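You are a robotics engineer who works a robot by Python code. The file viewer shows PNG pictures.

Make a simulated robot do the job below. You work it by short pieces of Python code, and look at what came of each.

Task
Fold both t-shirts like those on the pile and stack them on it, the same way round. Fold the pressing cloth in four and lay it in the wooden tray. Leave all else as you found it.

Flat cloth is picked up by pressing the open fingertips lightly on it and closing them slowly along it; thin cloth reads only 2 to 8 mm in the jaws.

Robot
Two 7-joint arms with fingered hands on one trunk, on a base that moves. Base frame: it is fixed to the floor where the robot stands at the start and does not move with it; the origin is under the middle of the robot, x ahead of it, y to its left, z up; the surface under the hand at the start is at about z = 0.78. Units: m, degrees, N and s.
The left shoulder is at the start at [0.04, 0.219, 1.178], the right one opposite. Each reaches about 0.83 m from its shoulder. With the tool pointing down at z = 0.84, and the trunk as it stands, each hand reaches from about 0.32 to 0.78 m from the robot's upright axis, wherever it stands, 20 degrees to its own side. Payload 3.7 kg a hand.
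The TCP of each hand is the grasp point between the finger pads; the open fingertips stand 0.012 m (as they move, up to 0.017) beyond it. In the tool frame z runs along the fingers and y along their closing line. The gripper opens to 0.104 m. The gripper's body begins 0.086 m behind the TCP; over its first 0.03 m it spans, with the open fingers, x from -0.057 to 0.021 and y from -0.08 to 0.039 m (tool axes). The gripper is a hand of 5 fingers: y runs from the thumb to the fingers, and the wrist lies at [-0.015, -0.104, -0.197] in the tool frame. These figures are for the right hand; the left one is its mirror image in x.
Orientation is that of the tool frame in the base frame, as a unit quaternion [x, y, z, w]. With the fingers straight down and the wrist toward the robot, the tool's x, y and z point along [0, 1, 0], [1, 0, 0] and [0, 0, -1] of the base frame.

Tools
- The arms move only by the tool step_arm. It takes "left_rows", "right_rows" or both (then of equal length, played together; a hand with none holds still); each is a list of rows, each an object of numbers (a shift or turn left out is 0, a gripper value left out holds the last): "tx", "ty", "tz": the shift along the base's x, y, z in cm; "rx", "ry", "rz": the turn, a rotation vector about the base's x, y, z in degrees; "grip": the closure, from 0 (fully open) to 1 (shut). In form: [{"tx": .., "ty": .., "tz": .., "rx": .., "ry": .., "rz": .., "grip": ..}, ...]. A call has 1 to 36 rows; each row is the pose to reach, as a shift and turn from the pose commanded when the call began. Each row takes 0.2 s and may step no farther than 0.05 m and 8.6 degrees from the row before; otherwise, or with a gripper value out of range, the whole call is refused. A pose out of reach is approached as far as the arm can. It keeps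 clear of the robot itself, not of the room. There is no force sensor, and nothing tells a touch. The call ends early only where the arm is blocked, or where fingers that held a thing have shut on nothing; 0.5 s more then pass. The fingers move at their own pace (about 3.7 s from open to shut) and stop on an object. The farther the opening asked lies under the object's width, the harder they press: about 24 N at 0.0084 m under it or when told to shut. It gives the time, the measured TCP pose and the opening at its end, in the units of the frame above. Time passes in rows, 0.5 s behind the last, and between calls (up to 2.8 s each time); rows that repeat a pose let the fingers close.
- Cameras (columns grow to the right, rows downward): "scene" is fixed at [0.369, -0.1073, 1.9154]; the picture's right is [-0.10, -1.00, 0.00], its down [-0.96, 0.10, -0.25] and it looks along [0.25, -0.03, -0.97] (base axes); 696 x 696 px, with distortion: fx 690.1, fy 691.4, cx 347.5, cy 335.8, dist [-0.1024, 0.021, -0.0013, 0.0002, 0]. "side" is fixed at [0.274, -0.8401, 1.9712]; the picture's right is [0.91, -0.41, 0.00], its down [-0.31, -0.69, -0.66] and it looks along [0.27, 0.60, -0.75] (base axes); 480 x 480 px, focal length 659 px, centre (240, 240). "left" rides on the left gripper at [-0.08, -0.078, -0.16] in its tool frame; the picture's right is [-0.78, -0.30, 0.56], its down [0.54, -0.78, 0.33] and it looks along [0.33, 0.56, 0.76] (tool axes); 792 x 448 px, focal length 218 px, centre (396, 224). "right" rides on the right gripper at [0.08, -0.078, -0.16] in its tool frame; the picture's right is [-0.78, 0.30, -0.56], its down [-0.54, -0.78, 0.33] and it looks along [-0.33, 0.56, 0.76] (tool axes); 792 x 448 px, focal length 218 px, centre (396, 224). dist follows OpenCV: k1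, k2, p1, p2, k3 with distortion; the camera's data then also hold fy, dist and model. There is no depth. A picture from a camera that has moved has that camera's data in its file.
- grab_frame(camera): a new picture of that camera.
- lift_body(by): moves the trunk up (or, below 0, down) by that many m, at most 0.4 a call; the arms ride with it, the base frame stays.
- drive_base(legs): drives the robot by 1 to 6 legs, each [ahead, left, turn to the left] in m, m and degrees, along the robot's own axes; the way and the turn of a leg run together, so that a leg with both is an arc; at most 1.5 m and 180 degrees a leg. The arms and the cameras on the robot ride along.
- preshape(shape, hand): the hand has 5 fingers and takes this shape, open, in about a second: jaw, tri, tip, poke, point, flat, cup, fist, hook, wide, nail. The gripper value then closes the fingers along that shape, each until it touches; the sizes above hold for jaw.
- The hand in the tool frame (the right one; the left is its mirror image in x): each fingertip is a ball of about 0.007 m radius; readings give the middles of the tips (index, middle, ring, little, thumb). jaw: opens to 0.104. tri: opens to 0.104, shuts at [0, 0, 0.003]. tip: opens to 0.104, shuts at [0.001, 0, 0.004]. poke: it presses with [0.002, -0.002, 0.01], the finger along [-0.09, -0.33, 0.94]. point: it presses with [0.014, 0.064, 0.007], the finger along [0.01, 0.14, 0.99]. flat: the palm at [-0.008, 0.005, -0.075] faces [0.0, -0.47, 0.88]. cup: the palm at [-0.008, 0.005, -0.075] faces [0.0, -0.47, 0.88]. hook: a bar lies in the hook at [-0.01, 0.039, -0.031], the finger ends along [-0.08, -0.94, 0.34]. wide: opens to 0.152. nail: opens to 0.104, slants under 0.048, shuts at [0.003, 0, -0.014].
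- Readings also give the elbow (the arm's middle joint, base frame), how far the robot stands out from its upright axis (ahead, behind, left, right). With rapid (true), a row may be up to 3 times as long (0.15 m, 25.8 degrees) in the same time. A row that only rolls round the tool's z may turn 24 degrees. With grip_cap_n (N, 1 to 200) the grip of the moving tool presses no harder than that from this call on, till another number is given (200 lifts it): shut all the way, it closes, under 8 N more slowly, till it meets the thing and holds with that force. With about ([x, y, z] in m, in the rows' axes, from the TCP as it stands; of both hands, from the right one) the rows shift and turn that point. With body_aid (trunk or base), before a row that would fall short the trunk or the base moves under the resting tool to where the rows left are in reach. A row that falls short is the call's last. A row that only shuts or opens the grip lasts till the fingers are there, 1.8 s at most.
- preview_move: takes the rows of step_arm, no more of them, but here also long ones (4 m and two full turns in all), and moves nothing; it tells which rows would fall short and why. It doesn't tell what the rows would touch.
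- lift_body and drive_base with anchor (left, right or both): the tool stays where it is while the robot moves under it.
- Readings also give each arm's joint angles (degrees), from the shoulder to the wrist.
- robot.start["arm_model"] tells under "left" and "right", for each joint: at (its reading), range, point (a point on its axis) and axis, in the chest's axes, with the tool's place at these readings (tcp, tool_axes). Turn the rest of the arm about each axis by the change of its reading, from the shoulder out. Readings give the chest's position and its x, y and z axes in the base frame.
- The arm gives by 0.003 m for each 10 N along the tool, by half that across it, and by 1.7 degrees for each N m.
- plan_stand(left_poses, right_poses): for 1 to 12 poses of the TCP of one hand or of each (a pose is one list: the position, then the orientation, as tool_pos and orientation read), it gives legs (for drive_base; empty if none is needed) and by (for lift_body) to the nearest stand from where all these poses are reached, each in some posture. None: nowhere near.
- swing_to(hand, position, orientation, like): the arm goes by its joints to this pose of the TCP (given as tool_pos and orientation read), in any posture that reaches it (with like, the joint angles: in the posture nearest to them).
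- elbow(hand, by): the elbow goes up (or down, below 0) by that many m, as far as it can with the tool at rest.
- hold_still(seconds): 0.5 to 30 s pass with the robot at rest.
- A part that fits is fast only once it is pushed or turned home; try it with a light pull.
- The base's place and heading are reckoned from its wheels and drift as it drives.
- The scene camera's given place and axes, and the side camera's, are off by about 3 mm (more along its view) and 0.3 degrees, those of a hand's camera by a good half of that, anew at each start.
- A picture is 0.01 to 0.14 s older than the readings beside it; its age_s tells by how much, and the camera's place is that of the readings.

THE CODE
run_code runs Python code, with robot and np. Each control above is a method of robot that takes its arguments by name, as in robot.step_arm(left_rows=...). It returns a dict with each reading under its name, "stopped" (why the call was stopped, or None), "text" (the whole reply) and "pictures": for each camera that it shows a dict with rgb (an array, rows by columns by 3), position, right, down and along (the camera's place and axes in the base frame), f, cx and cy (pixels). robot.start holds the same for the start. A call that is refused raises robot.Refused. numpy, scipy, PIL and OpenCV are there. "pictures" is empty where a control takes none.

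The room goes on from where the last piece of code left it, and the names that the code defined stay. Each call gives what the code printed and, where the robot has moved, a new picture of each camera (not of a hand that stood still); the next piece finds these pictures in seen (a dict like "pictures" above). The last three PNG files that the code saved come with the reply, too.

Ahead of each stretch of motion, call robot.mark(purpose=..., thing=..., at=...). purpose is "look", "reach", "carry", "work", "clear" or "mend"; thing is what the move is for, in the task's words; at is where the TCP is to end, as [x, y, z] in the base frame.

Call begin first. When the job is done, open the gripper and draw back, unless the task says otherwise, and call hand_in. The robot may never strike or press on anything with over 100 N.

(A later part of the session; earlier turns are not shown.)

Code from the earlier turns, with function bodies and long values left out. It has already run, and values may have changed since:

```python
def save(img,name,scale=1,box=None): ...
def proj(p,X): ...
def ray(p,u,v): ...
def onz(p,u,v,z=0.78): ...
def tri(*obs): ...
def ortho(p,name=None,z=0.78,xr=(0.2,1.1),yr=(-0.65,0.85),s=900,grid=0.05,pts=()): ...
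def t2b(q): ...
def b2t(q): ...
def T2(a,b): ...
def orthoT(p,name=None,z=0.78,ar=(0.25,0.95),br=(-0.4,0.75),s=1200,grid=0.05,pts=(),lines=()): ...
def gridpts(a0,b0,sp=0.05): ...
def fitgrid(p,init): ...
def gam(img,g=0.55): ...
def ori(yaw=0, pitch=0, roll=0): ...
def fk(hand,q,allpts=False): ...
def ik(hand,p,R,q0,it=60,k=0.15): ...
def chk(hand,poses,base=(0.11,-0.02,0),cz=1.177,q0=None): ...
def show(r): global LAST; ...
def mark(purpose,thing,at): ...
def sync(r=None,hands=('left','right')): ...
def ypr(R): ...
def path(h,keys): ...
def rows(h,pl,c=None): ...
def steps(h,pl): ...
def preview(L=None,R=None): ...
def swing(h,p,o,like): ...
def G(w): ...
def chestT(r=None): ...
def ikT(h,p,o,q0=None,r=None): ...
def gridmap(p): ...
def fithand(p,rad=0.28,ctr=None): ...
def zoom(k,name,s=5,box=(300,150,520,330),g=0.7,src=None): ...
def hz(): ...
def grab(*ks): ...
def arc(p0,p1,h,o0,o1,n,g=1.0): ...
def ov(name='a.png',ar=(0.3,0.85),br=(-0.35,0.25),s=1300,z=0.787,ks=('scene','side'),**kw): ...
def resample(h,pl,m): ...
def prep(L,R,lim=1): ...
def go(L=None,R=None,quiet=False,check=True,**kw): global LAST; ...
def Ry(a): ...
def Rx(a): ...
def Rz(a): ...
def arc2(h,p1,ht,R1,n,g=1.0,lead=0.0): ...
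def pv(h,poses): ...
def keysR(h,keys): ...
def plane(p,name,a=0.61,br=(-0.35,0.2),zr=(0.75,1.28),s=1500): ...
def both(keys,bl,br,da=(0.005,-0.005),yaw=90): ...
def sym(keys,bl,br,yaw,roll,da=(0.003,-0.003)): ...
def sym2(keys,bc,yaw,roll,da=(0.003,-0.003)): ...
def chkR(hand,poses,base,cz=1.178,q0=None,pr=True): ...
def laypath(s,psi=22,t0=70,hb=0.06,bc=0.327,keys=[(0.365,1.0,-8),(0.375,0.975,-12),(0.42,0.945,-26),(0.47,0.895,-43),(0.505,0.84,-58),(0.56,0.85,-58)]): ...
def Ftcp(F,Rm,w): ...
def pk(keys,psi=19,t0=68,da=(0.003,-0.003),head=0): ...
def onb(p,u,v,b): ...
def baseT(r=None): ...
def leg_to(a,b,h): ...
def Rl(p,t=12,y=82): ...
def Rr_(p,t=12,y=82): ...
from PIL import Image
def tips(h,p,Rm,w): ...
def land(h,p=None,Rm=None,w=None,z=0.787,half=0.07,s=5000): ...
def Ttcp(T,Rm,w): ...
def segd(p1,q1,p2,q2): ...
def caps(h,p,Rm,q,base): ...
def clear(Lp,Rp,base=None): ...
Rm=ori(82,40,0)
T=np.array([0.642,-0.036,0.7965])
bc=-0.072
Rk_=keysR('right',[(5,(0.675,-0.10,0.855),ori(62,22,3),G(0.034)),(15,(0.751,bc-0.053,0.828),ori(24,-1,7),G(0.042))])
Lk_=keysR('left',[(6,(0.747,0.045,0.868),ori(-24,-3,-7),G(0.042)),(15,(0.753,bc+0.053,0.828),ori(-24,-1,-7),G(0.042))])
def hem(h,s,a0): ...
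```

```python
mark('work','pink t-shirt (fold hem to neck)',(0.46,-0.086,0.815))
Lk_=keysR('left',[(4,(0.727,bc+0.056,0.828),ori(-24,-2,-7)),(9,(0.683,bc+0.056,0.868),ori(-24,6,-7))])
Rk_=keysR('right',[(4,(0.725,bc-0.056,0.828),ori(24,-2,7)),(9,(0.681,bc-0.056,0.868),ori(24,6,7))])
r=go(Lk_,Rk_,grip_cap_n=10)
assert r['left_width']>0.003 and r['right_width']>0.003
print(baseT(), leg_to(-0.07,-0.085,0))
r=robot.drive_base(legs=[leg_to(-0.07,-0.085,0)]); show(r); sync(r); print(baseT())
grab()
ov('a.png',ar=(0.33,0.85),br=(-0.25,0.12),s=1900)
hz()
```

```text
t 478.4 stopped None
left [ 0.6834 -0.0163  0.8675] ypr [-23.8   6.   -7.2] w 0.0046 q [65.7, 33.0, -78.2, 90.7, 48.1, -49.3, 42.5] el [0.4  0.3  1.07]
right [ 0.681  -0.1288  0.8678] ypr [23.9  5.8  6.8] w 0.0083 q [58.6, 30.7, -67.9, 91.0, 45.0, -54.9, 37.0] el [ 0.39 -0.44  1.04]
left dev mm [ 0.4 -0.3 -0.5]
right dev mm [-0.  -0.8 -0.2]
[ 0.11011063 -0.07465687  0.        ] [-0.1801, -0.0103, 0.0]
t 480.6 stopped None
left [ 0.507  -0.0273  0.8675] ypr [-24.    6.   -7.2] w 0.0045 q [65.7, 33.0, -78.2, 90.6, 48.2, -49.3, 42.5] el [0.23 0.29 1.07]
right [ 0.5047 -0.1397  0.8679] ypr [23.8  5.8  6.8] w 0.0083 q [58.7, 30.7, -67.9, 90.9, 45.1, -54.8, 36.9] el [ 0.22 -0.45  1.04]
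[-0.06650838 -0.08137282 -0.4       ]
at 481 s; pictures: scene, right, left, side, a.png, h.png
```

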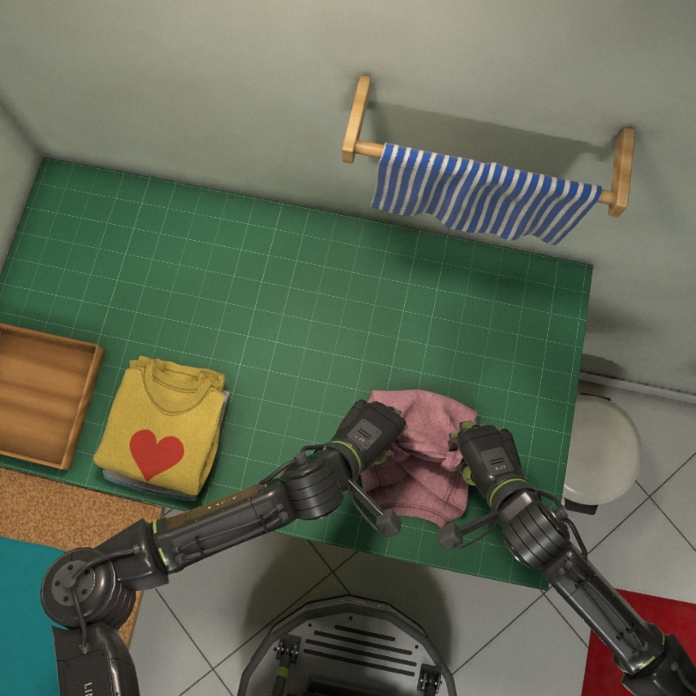

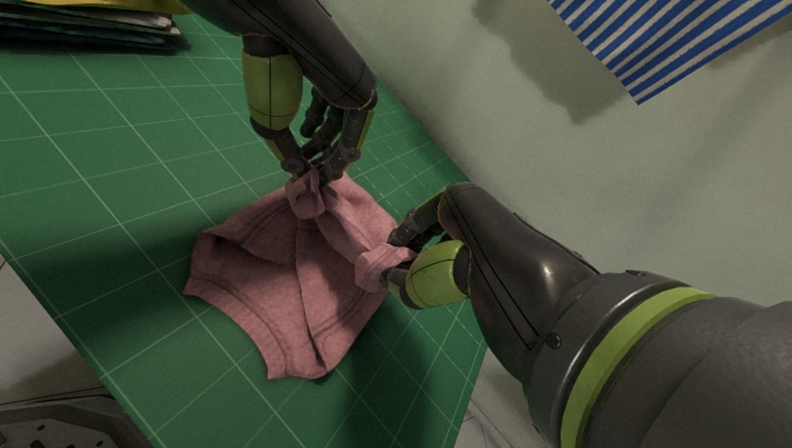

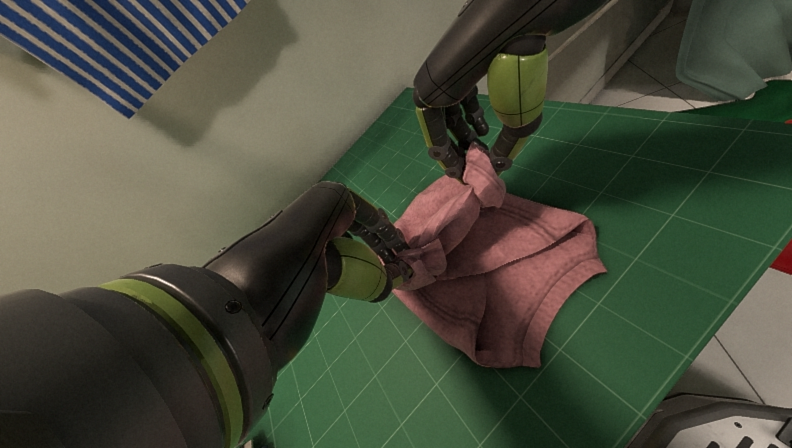

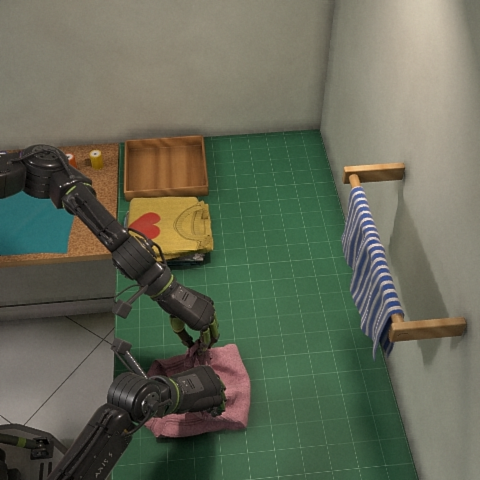

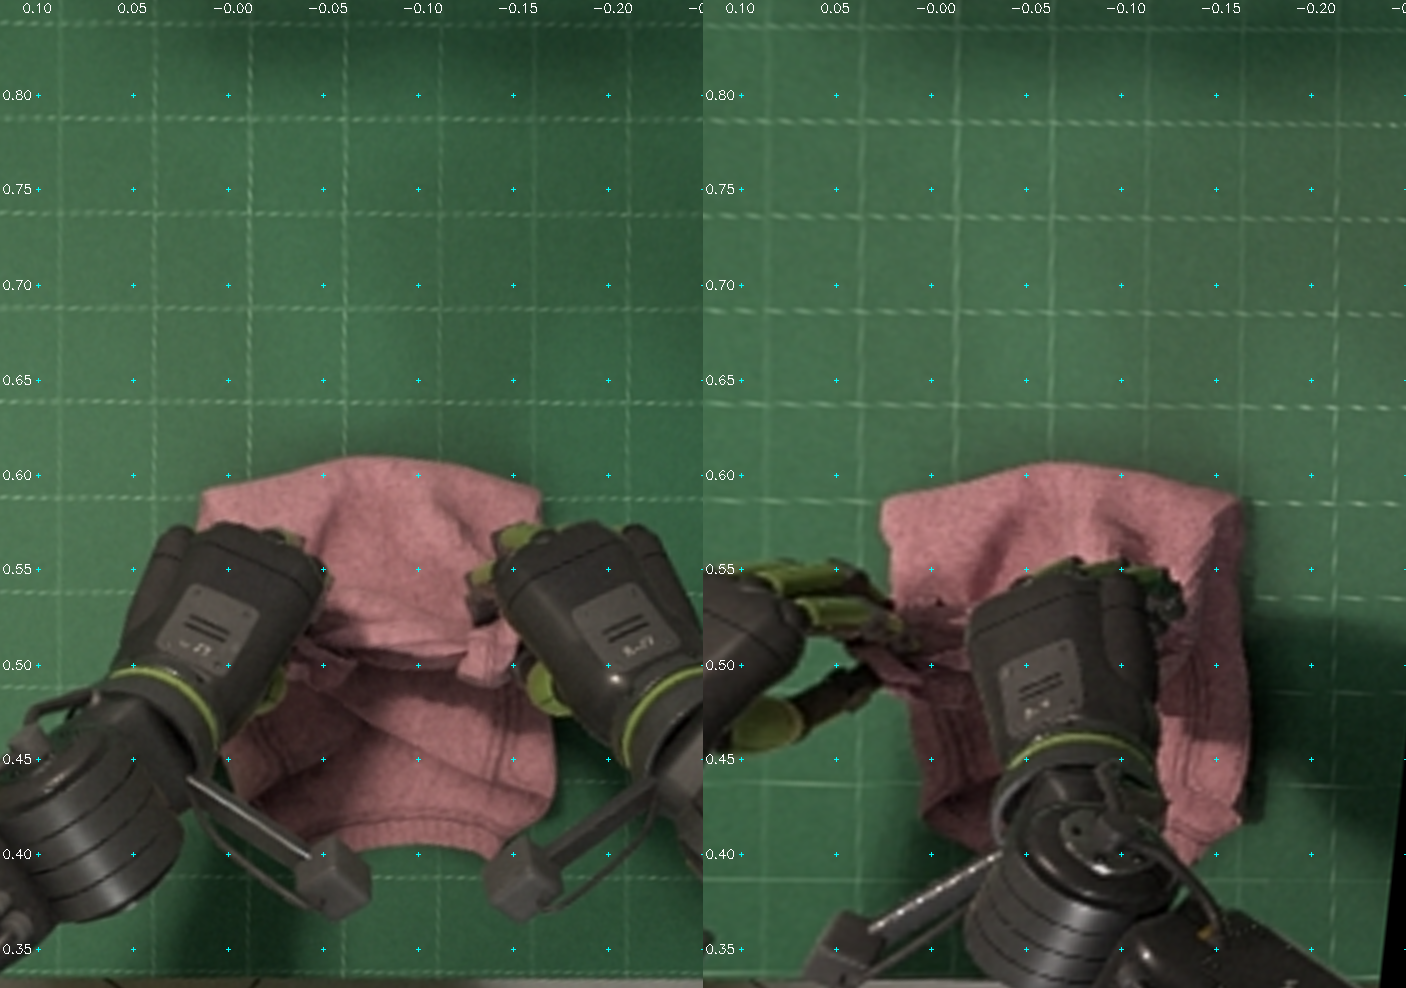

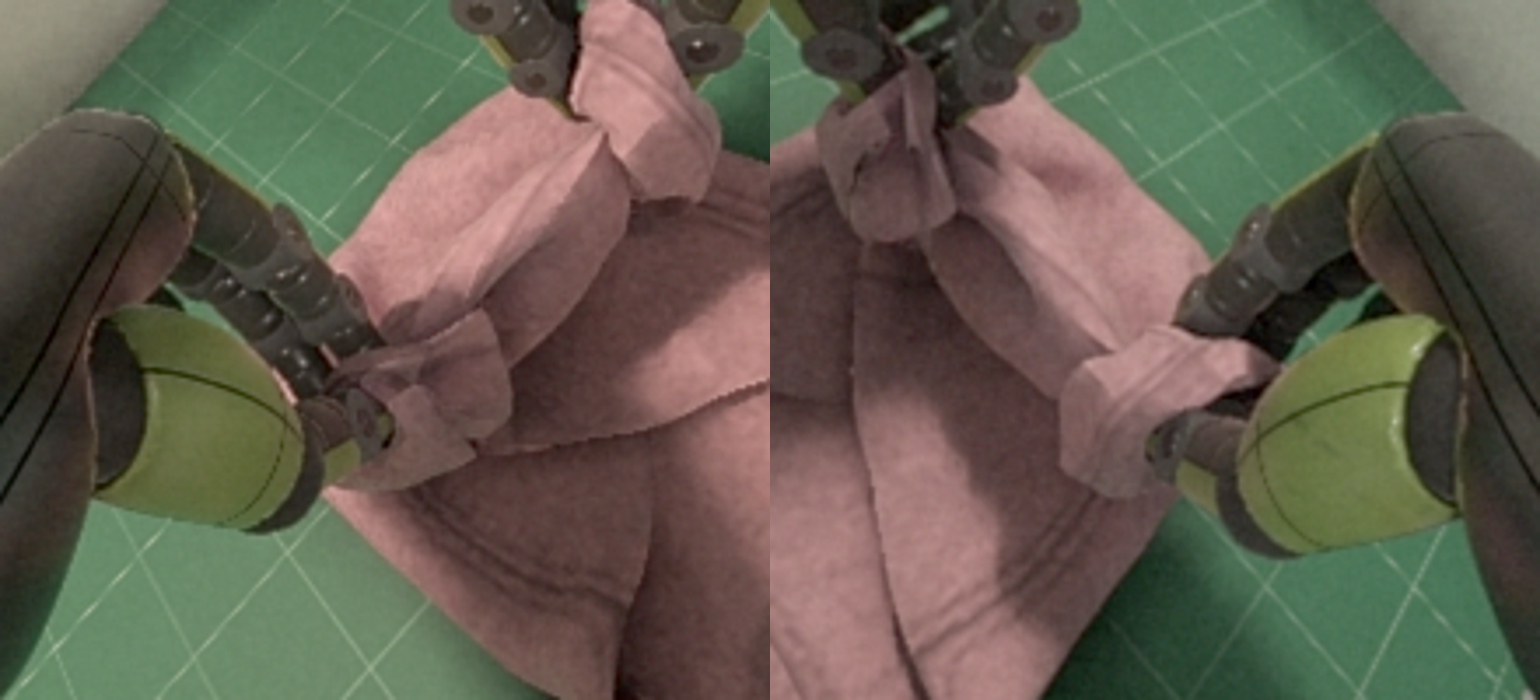

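```python
L_,R_=sym2([(4,0.482,0.059,0.848,15),(9,0.463,0.06,0.816,26)],-0.086,24,7,da=(0.001,-0.001))
go(L_,R_,grip_cap_n=10)
grab()
ov('a.png',ar=(0.3,0.7),br=(-0.25,0.1),s=2200)
hz()
```

```text
t 483.1 stopped None
left [ 0.4645 -0.0259  0.816 ] ypr [-26.3  23.6   4.2] w 0.0035 q [46.5, 36.8, -77.0, 104.2, -1.2, -46.9, 63.8] el [0.17 0.31 1.  ]
right [ 0.462  -0.1455  0.8163] ypr [26.4 23.4 -4. ] w 0.0083 q [38.6, 35.2, -66.6, 104.4, 1.3, -46.1, 53.3] el [ 0.15 -0.47  0.97]
left dev mm [ 0.5  0.1 -0. ]
right dev mm [0.  0.5 0.3]
at 484 s; pictures: scene, right, left, side, a.png, h.png
```

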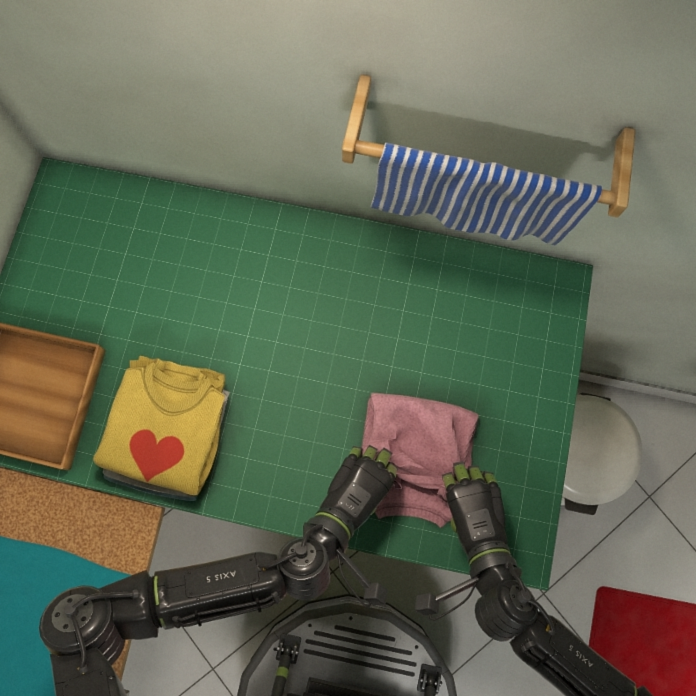

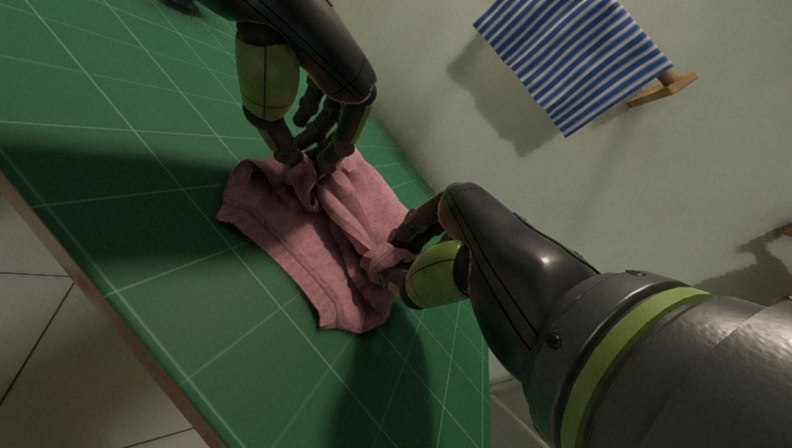

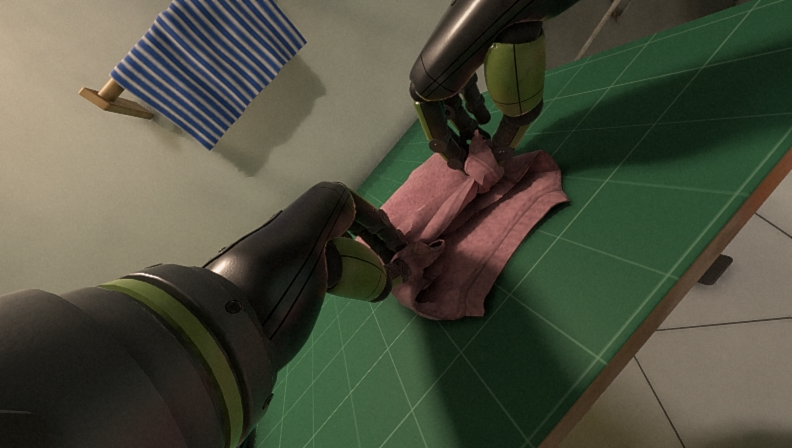

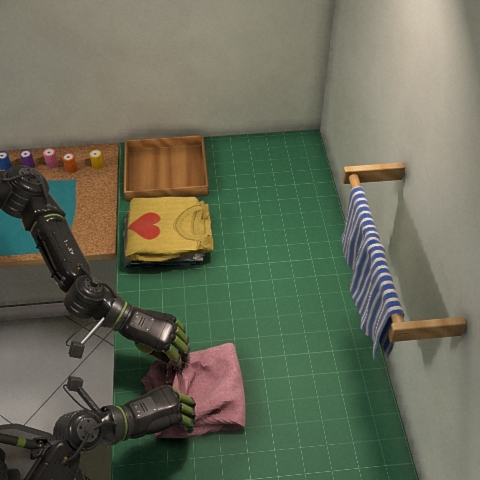

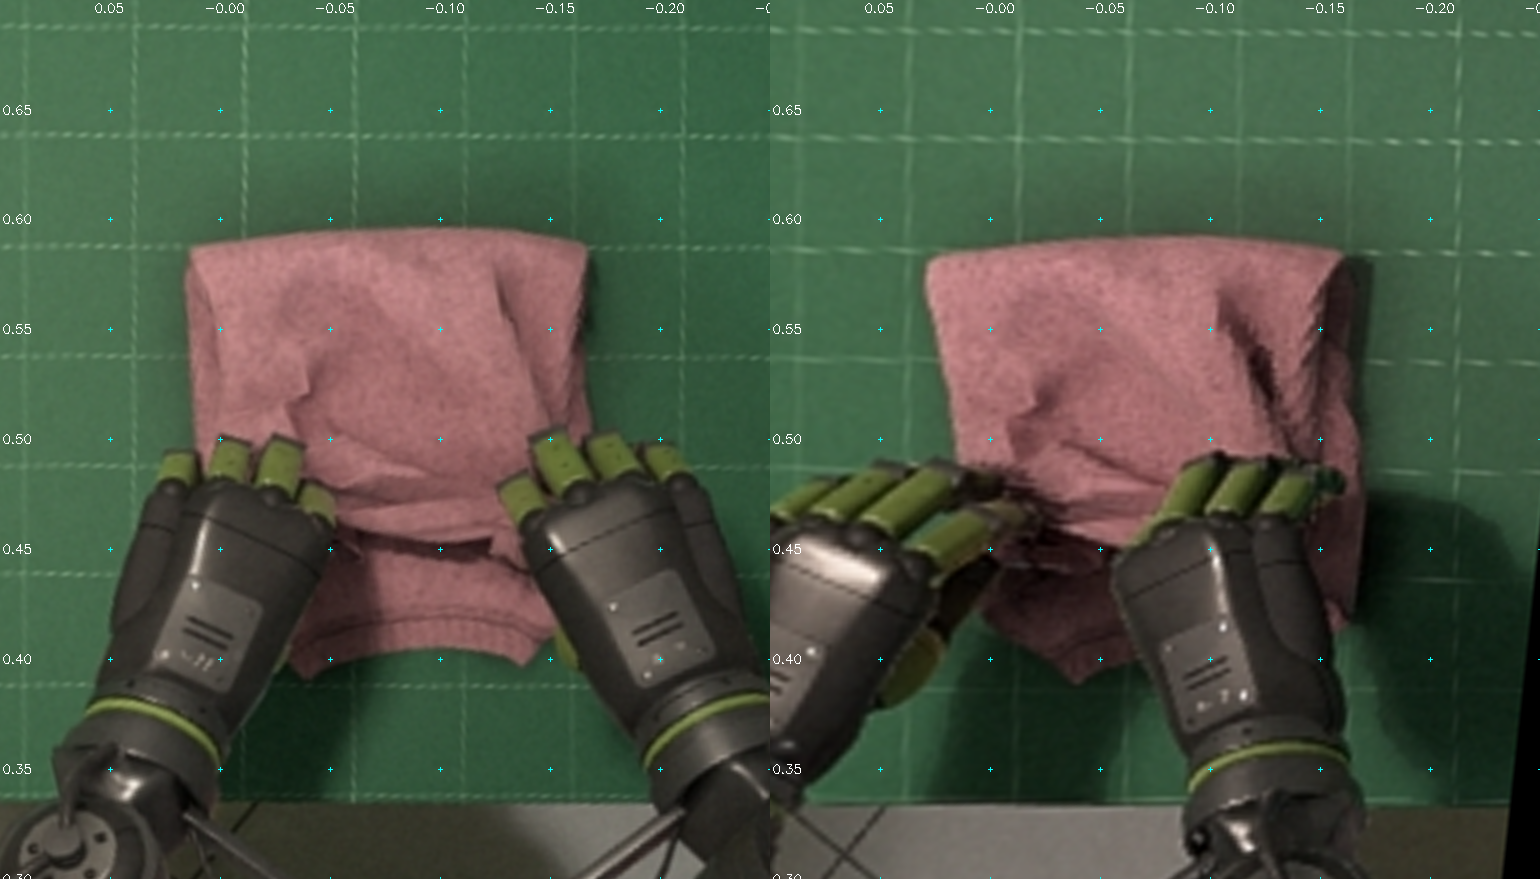

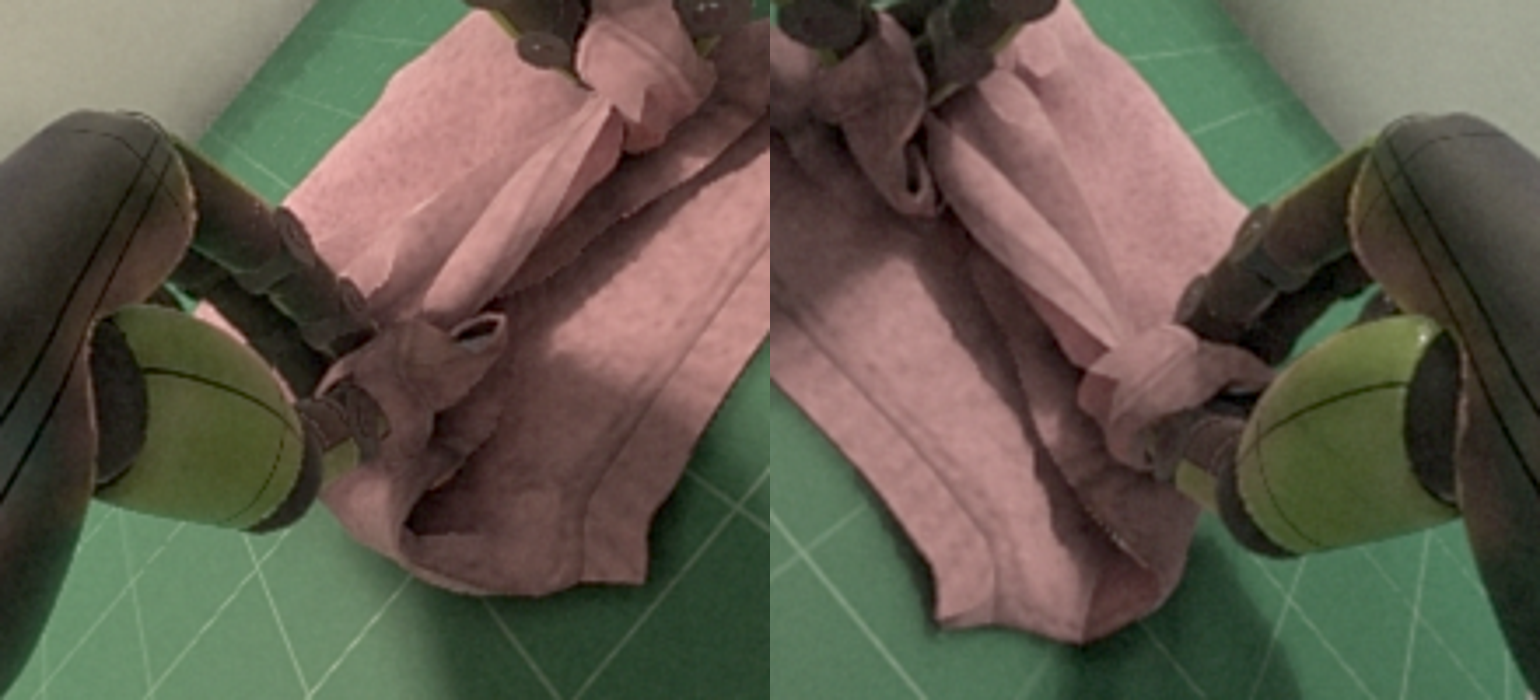

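```python
mark('work','pink t-shirt (flatten the hem)',(0.495,-0.086,0.84))
L_,R_=sym2([(1,0.461,0.06,0.814,26,1.0),(6,0.452,0.064,0.818,16,G(0.028)),(10,0.46,0.062,0.85,2,G(0.034)),(15,0.495,0.055,0.848,-15,G(0.038))],-0.086,24,7,da=(0.001,-0.001))
go(L_,R_,grip_cap_n=10)
grab()
ov('a.png',ar=(0.3,0.7),br=(-0.25,0.1),s=2200)
zoom('left','l.png',4,(300,130,650,400)); zoom('right','r.png',4,(142,130,492,400))
```

```text
t 487.6 stopped None
left [ 0.4955 -0.0312  0.8485] ypr [-24.8 -13.8 -13.2] w 0.0396 q [69.4, 24.4, -77.9, 73.0, 72.2, -61.4, 27.9] el [0.25 0.25 1.08]
right [ 0.4938 -0.1402  0.8481] ypr [ 24.8 -13.8  13.3] w 0.0381 q [63.2, 23.0, -67.1, 73.4, 65.5, -67.1, 25.0] el [ 0.24 -0.41  1.05]
left dev mm [-0.5 -0.2  0.5]
right dev mm [-0.2  0.8  0.1]
at 488 s; pictures: scene, right, left, side, a.png, l.png, r.png
```

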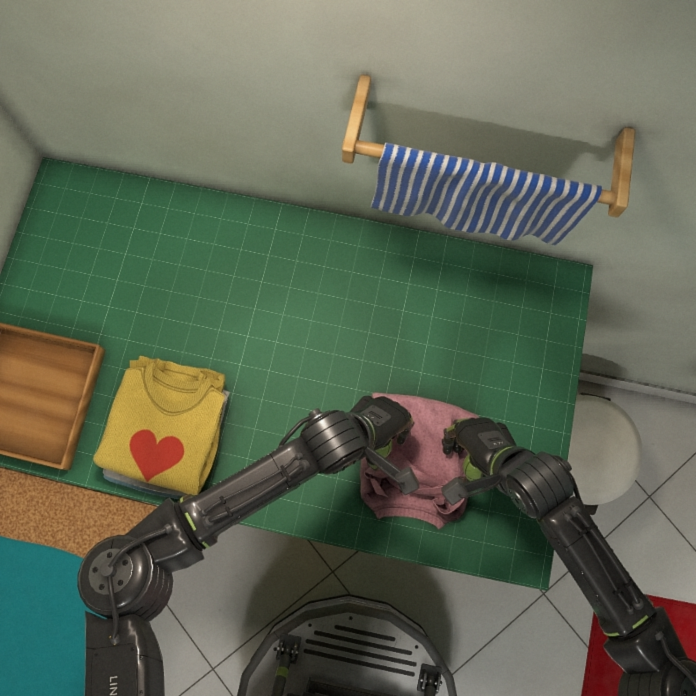

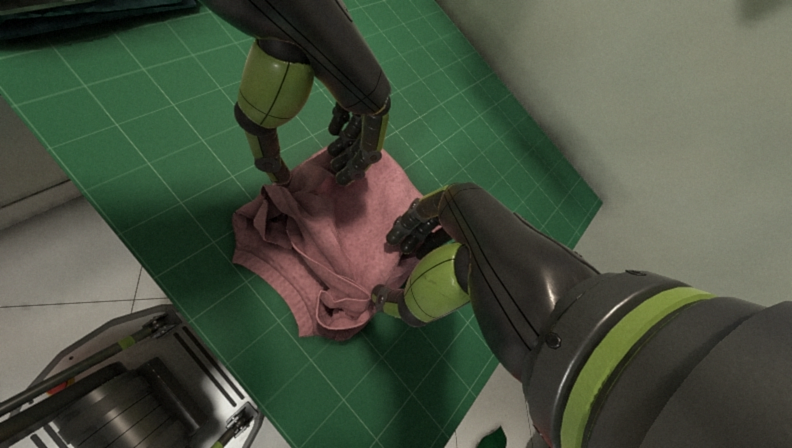

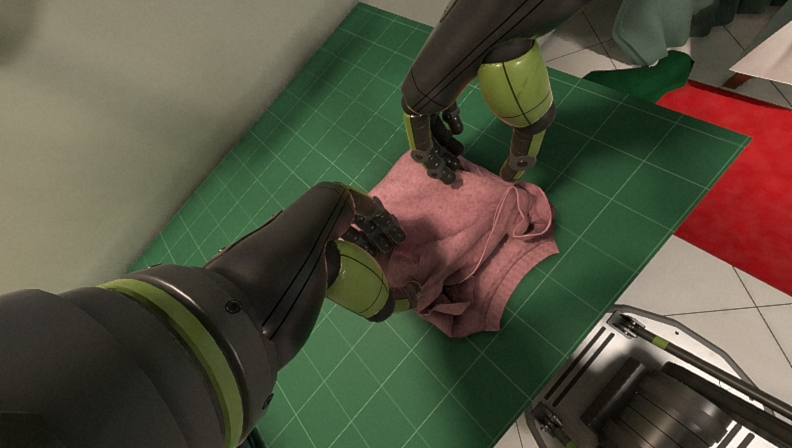

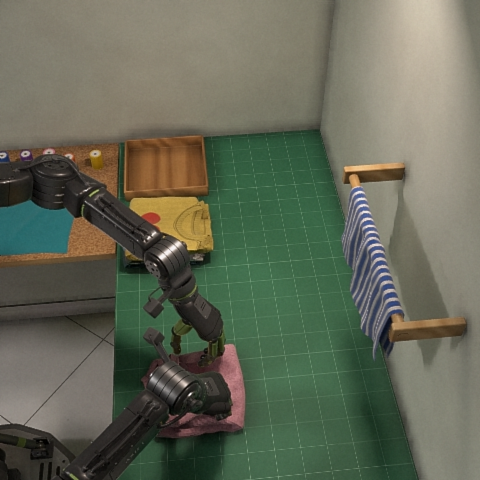

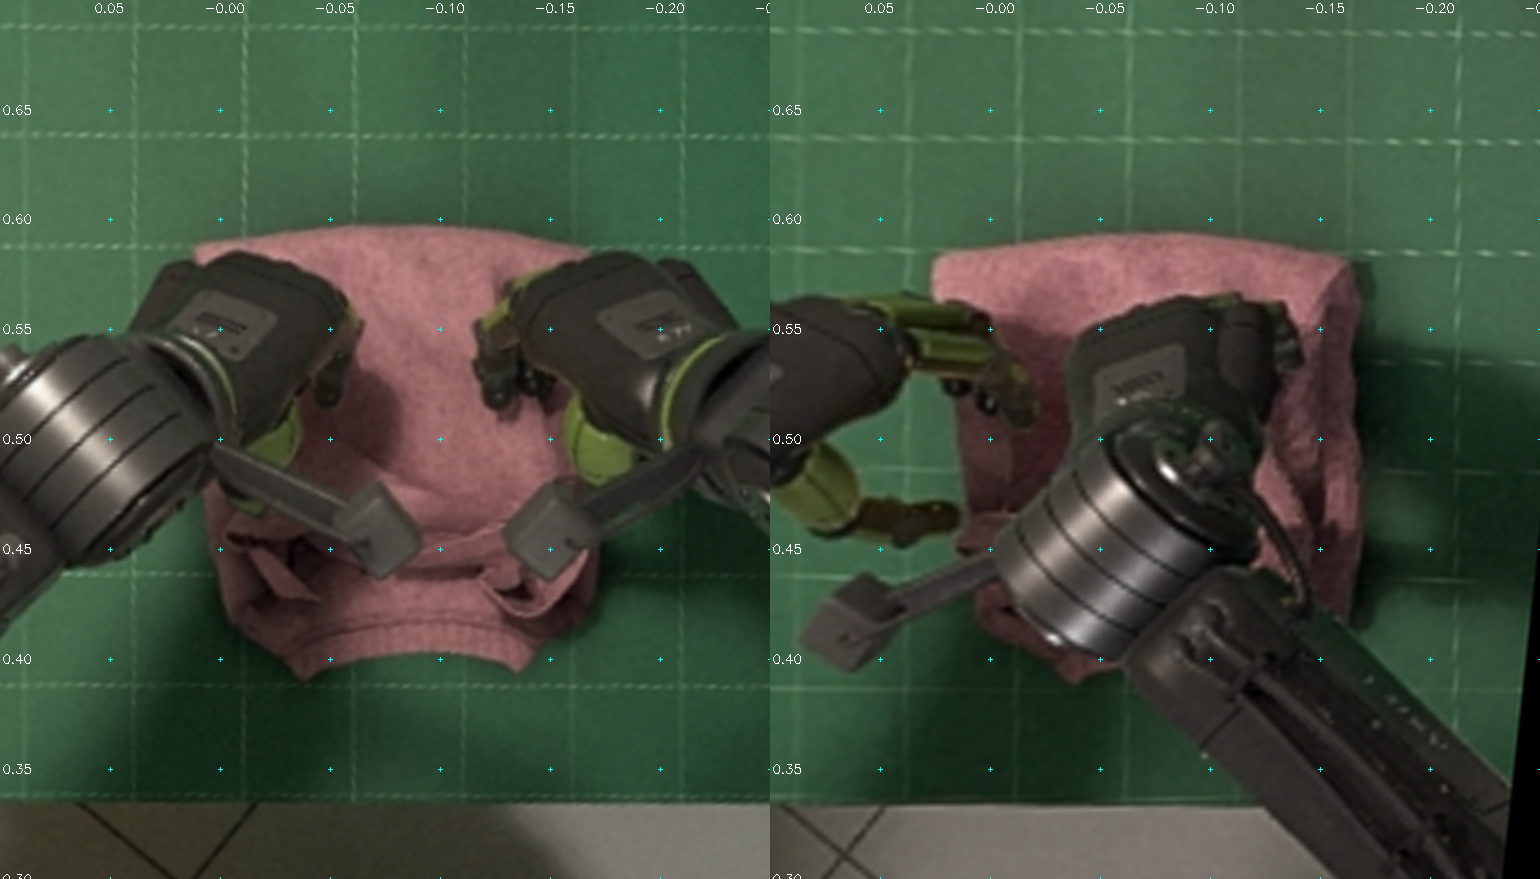

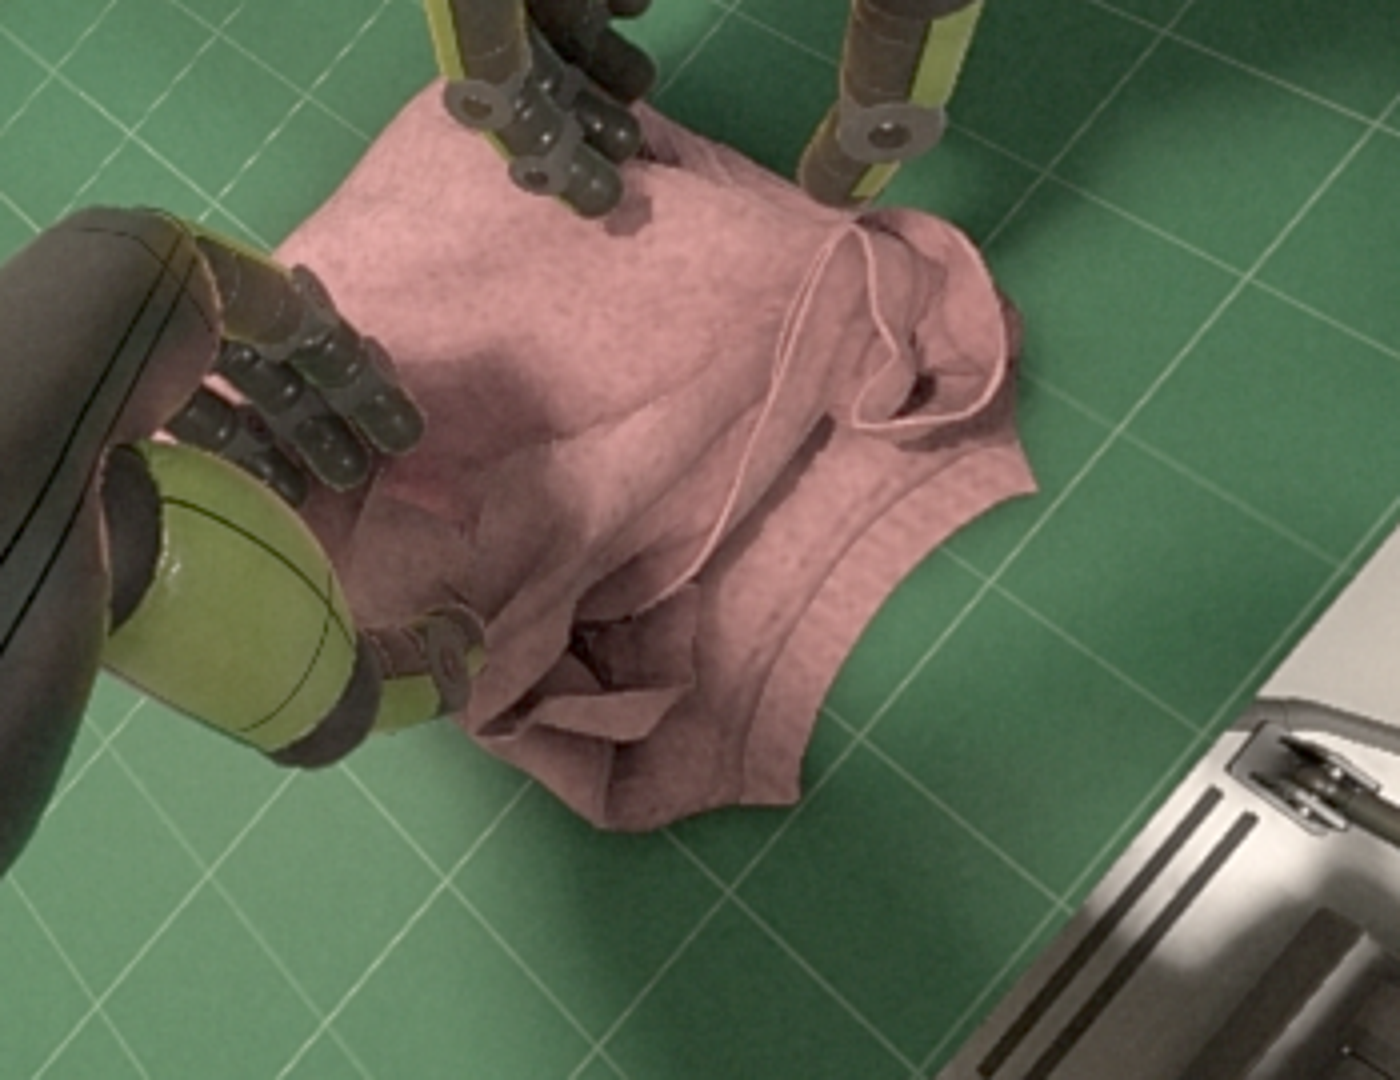

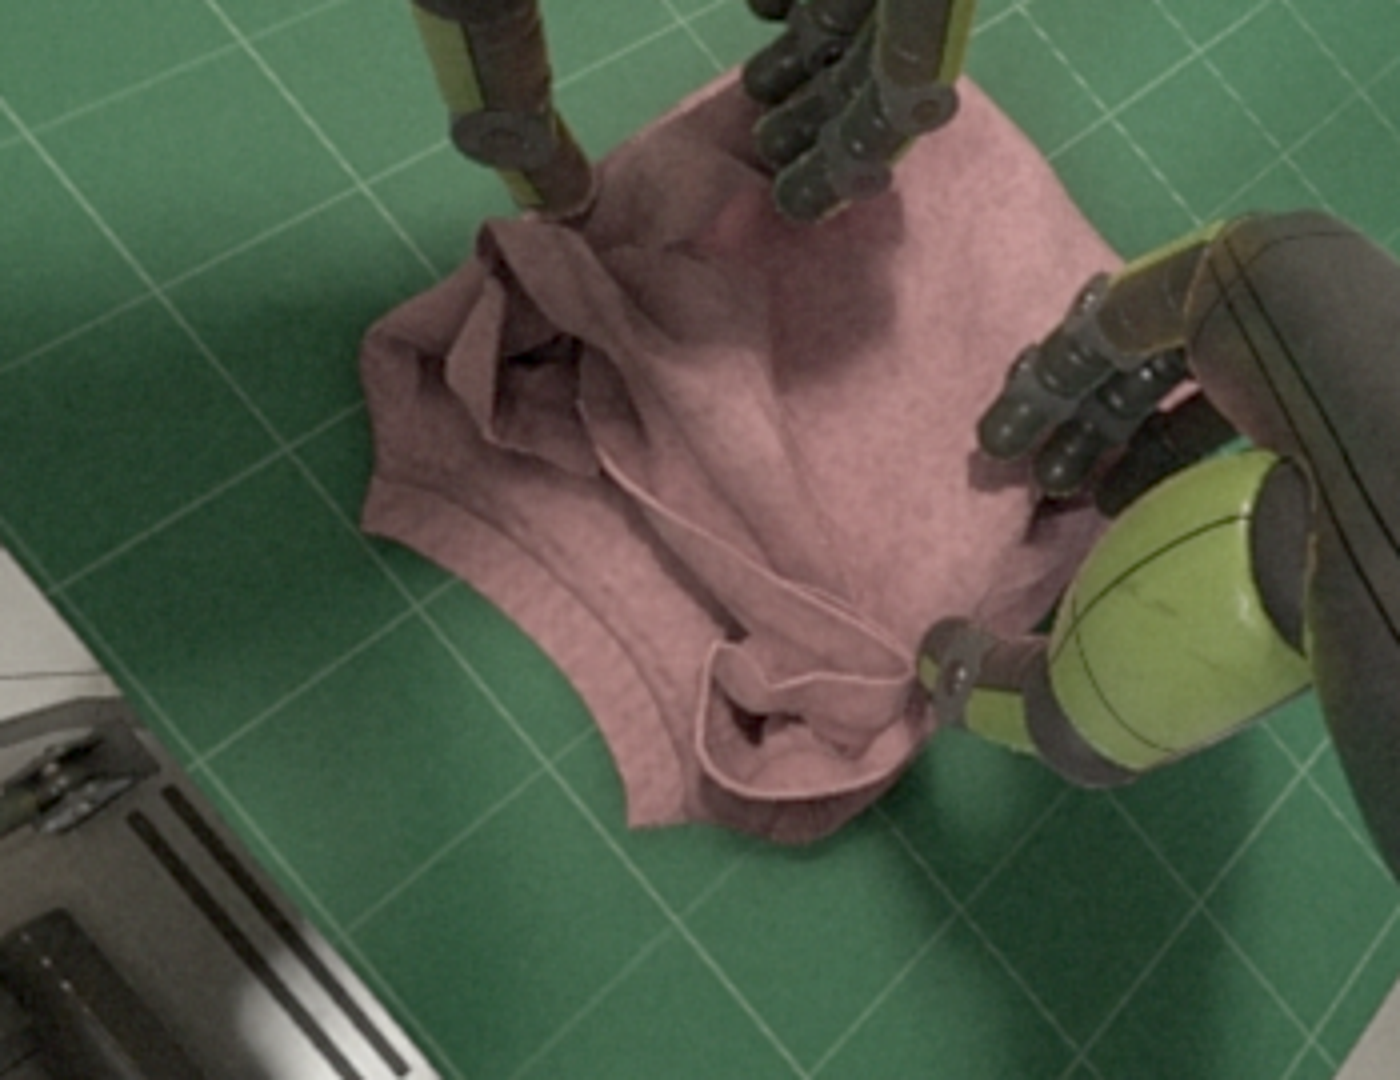

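```python
L_,R_=sym2([(4,0.468,0.054,0.827,-15),(9,0.42,0.054,0.822,-15),(14,0.378,0.056,0.817,-13),(17,0.362,0.058,0.85,-8)],-0.086,24,5,da=(0.001,-0.001))
go(L_,R_,grip_cap_n=10)
grab()
ov('a.png',ar=(0.3,0.7),br=(-0.25,0.1),s=2200)
zoom('left','l.png',4,(300,130,650,400)); zoom('right','r.png',4,(142,130,492,400))
```

```text
t 491.4 stopped None
left [ 0.363  -0.0276  0.8507] ypr [-24.3  -7.4  -8.3] w 0.0398 q [63.4, 39.3, -82.0, 114.3, 48.2, -65.7, 57.0] el [0.21 0.32 1.06]
right [ 0.3606 -0.144   0.8496] ypr [24.1 -7.2  8.1] w 0.0382 q [54.9, 38.2, -72.0, 114.6, 45.8, -70.9, 51.5] el [ 0.19 -0.48  1.03]
left dev mm [-0.   0.4  0.7]
right dev mm [-0.4  0.  -0.4]
at 491 s; pictures: scene, right, left, side, a.png, l.png, r.png
```

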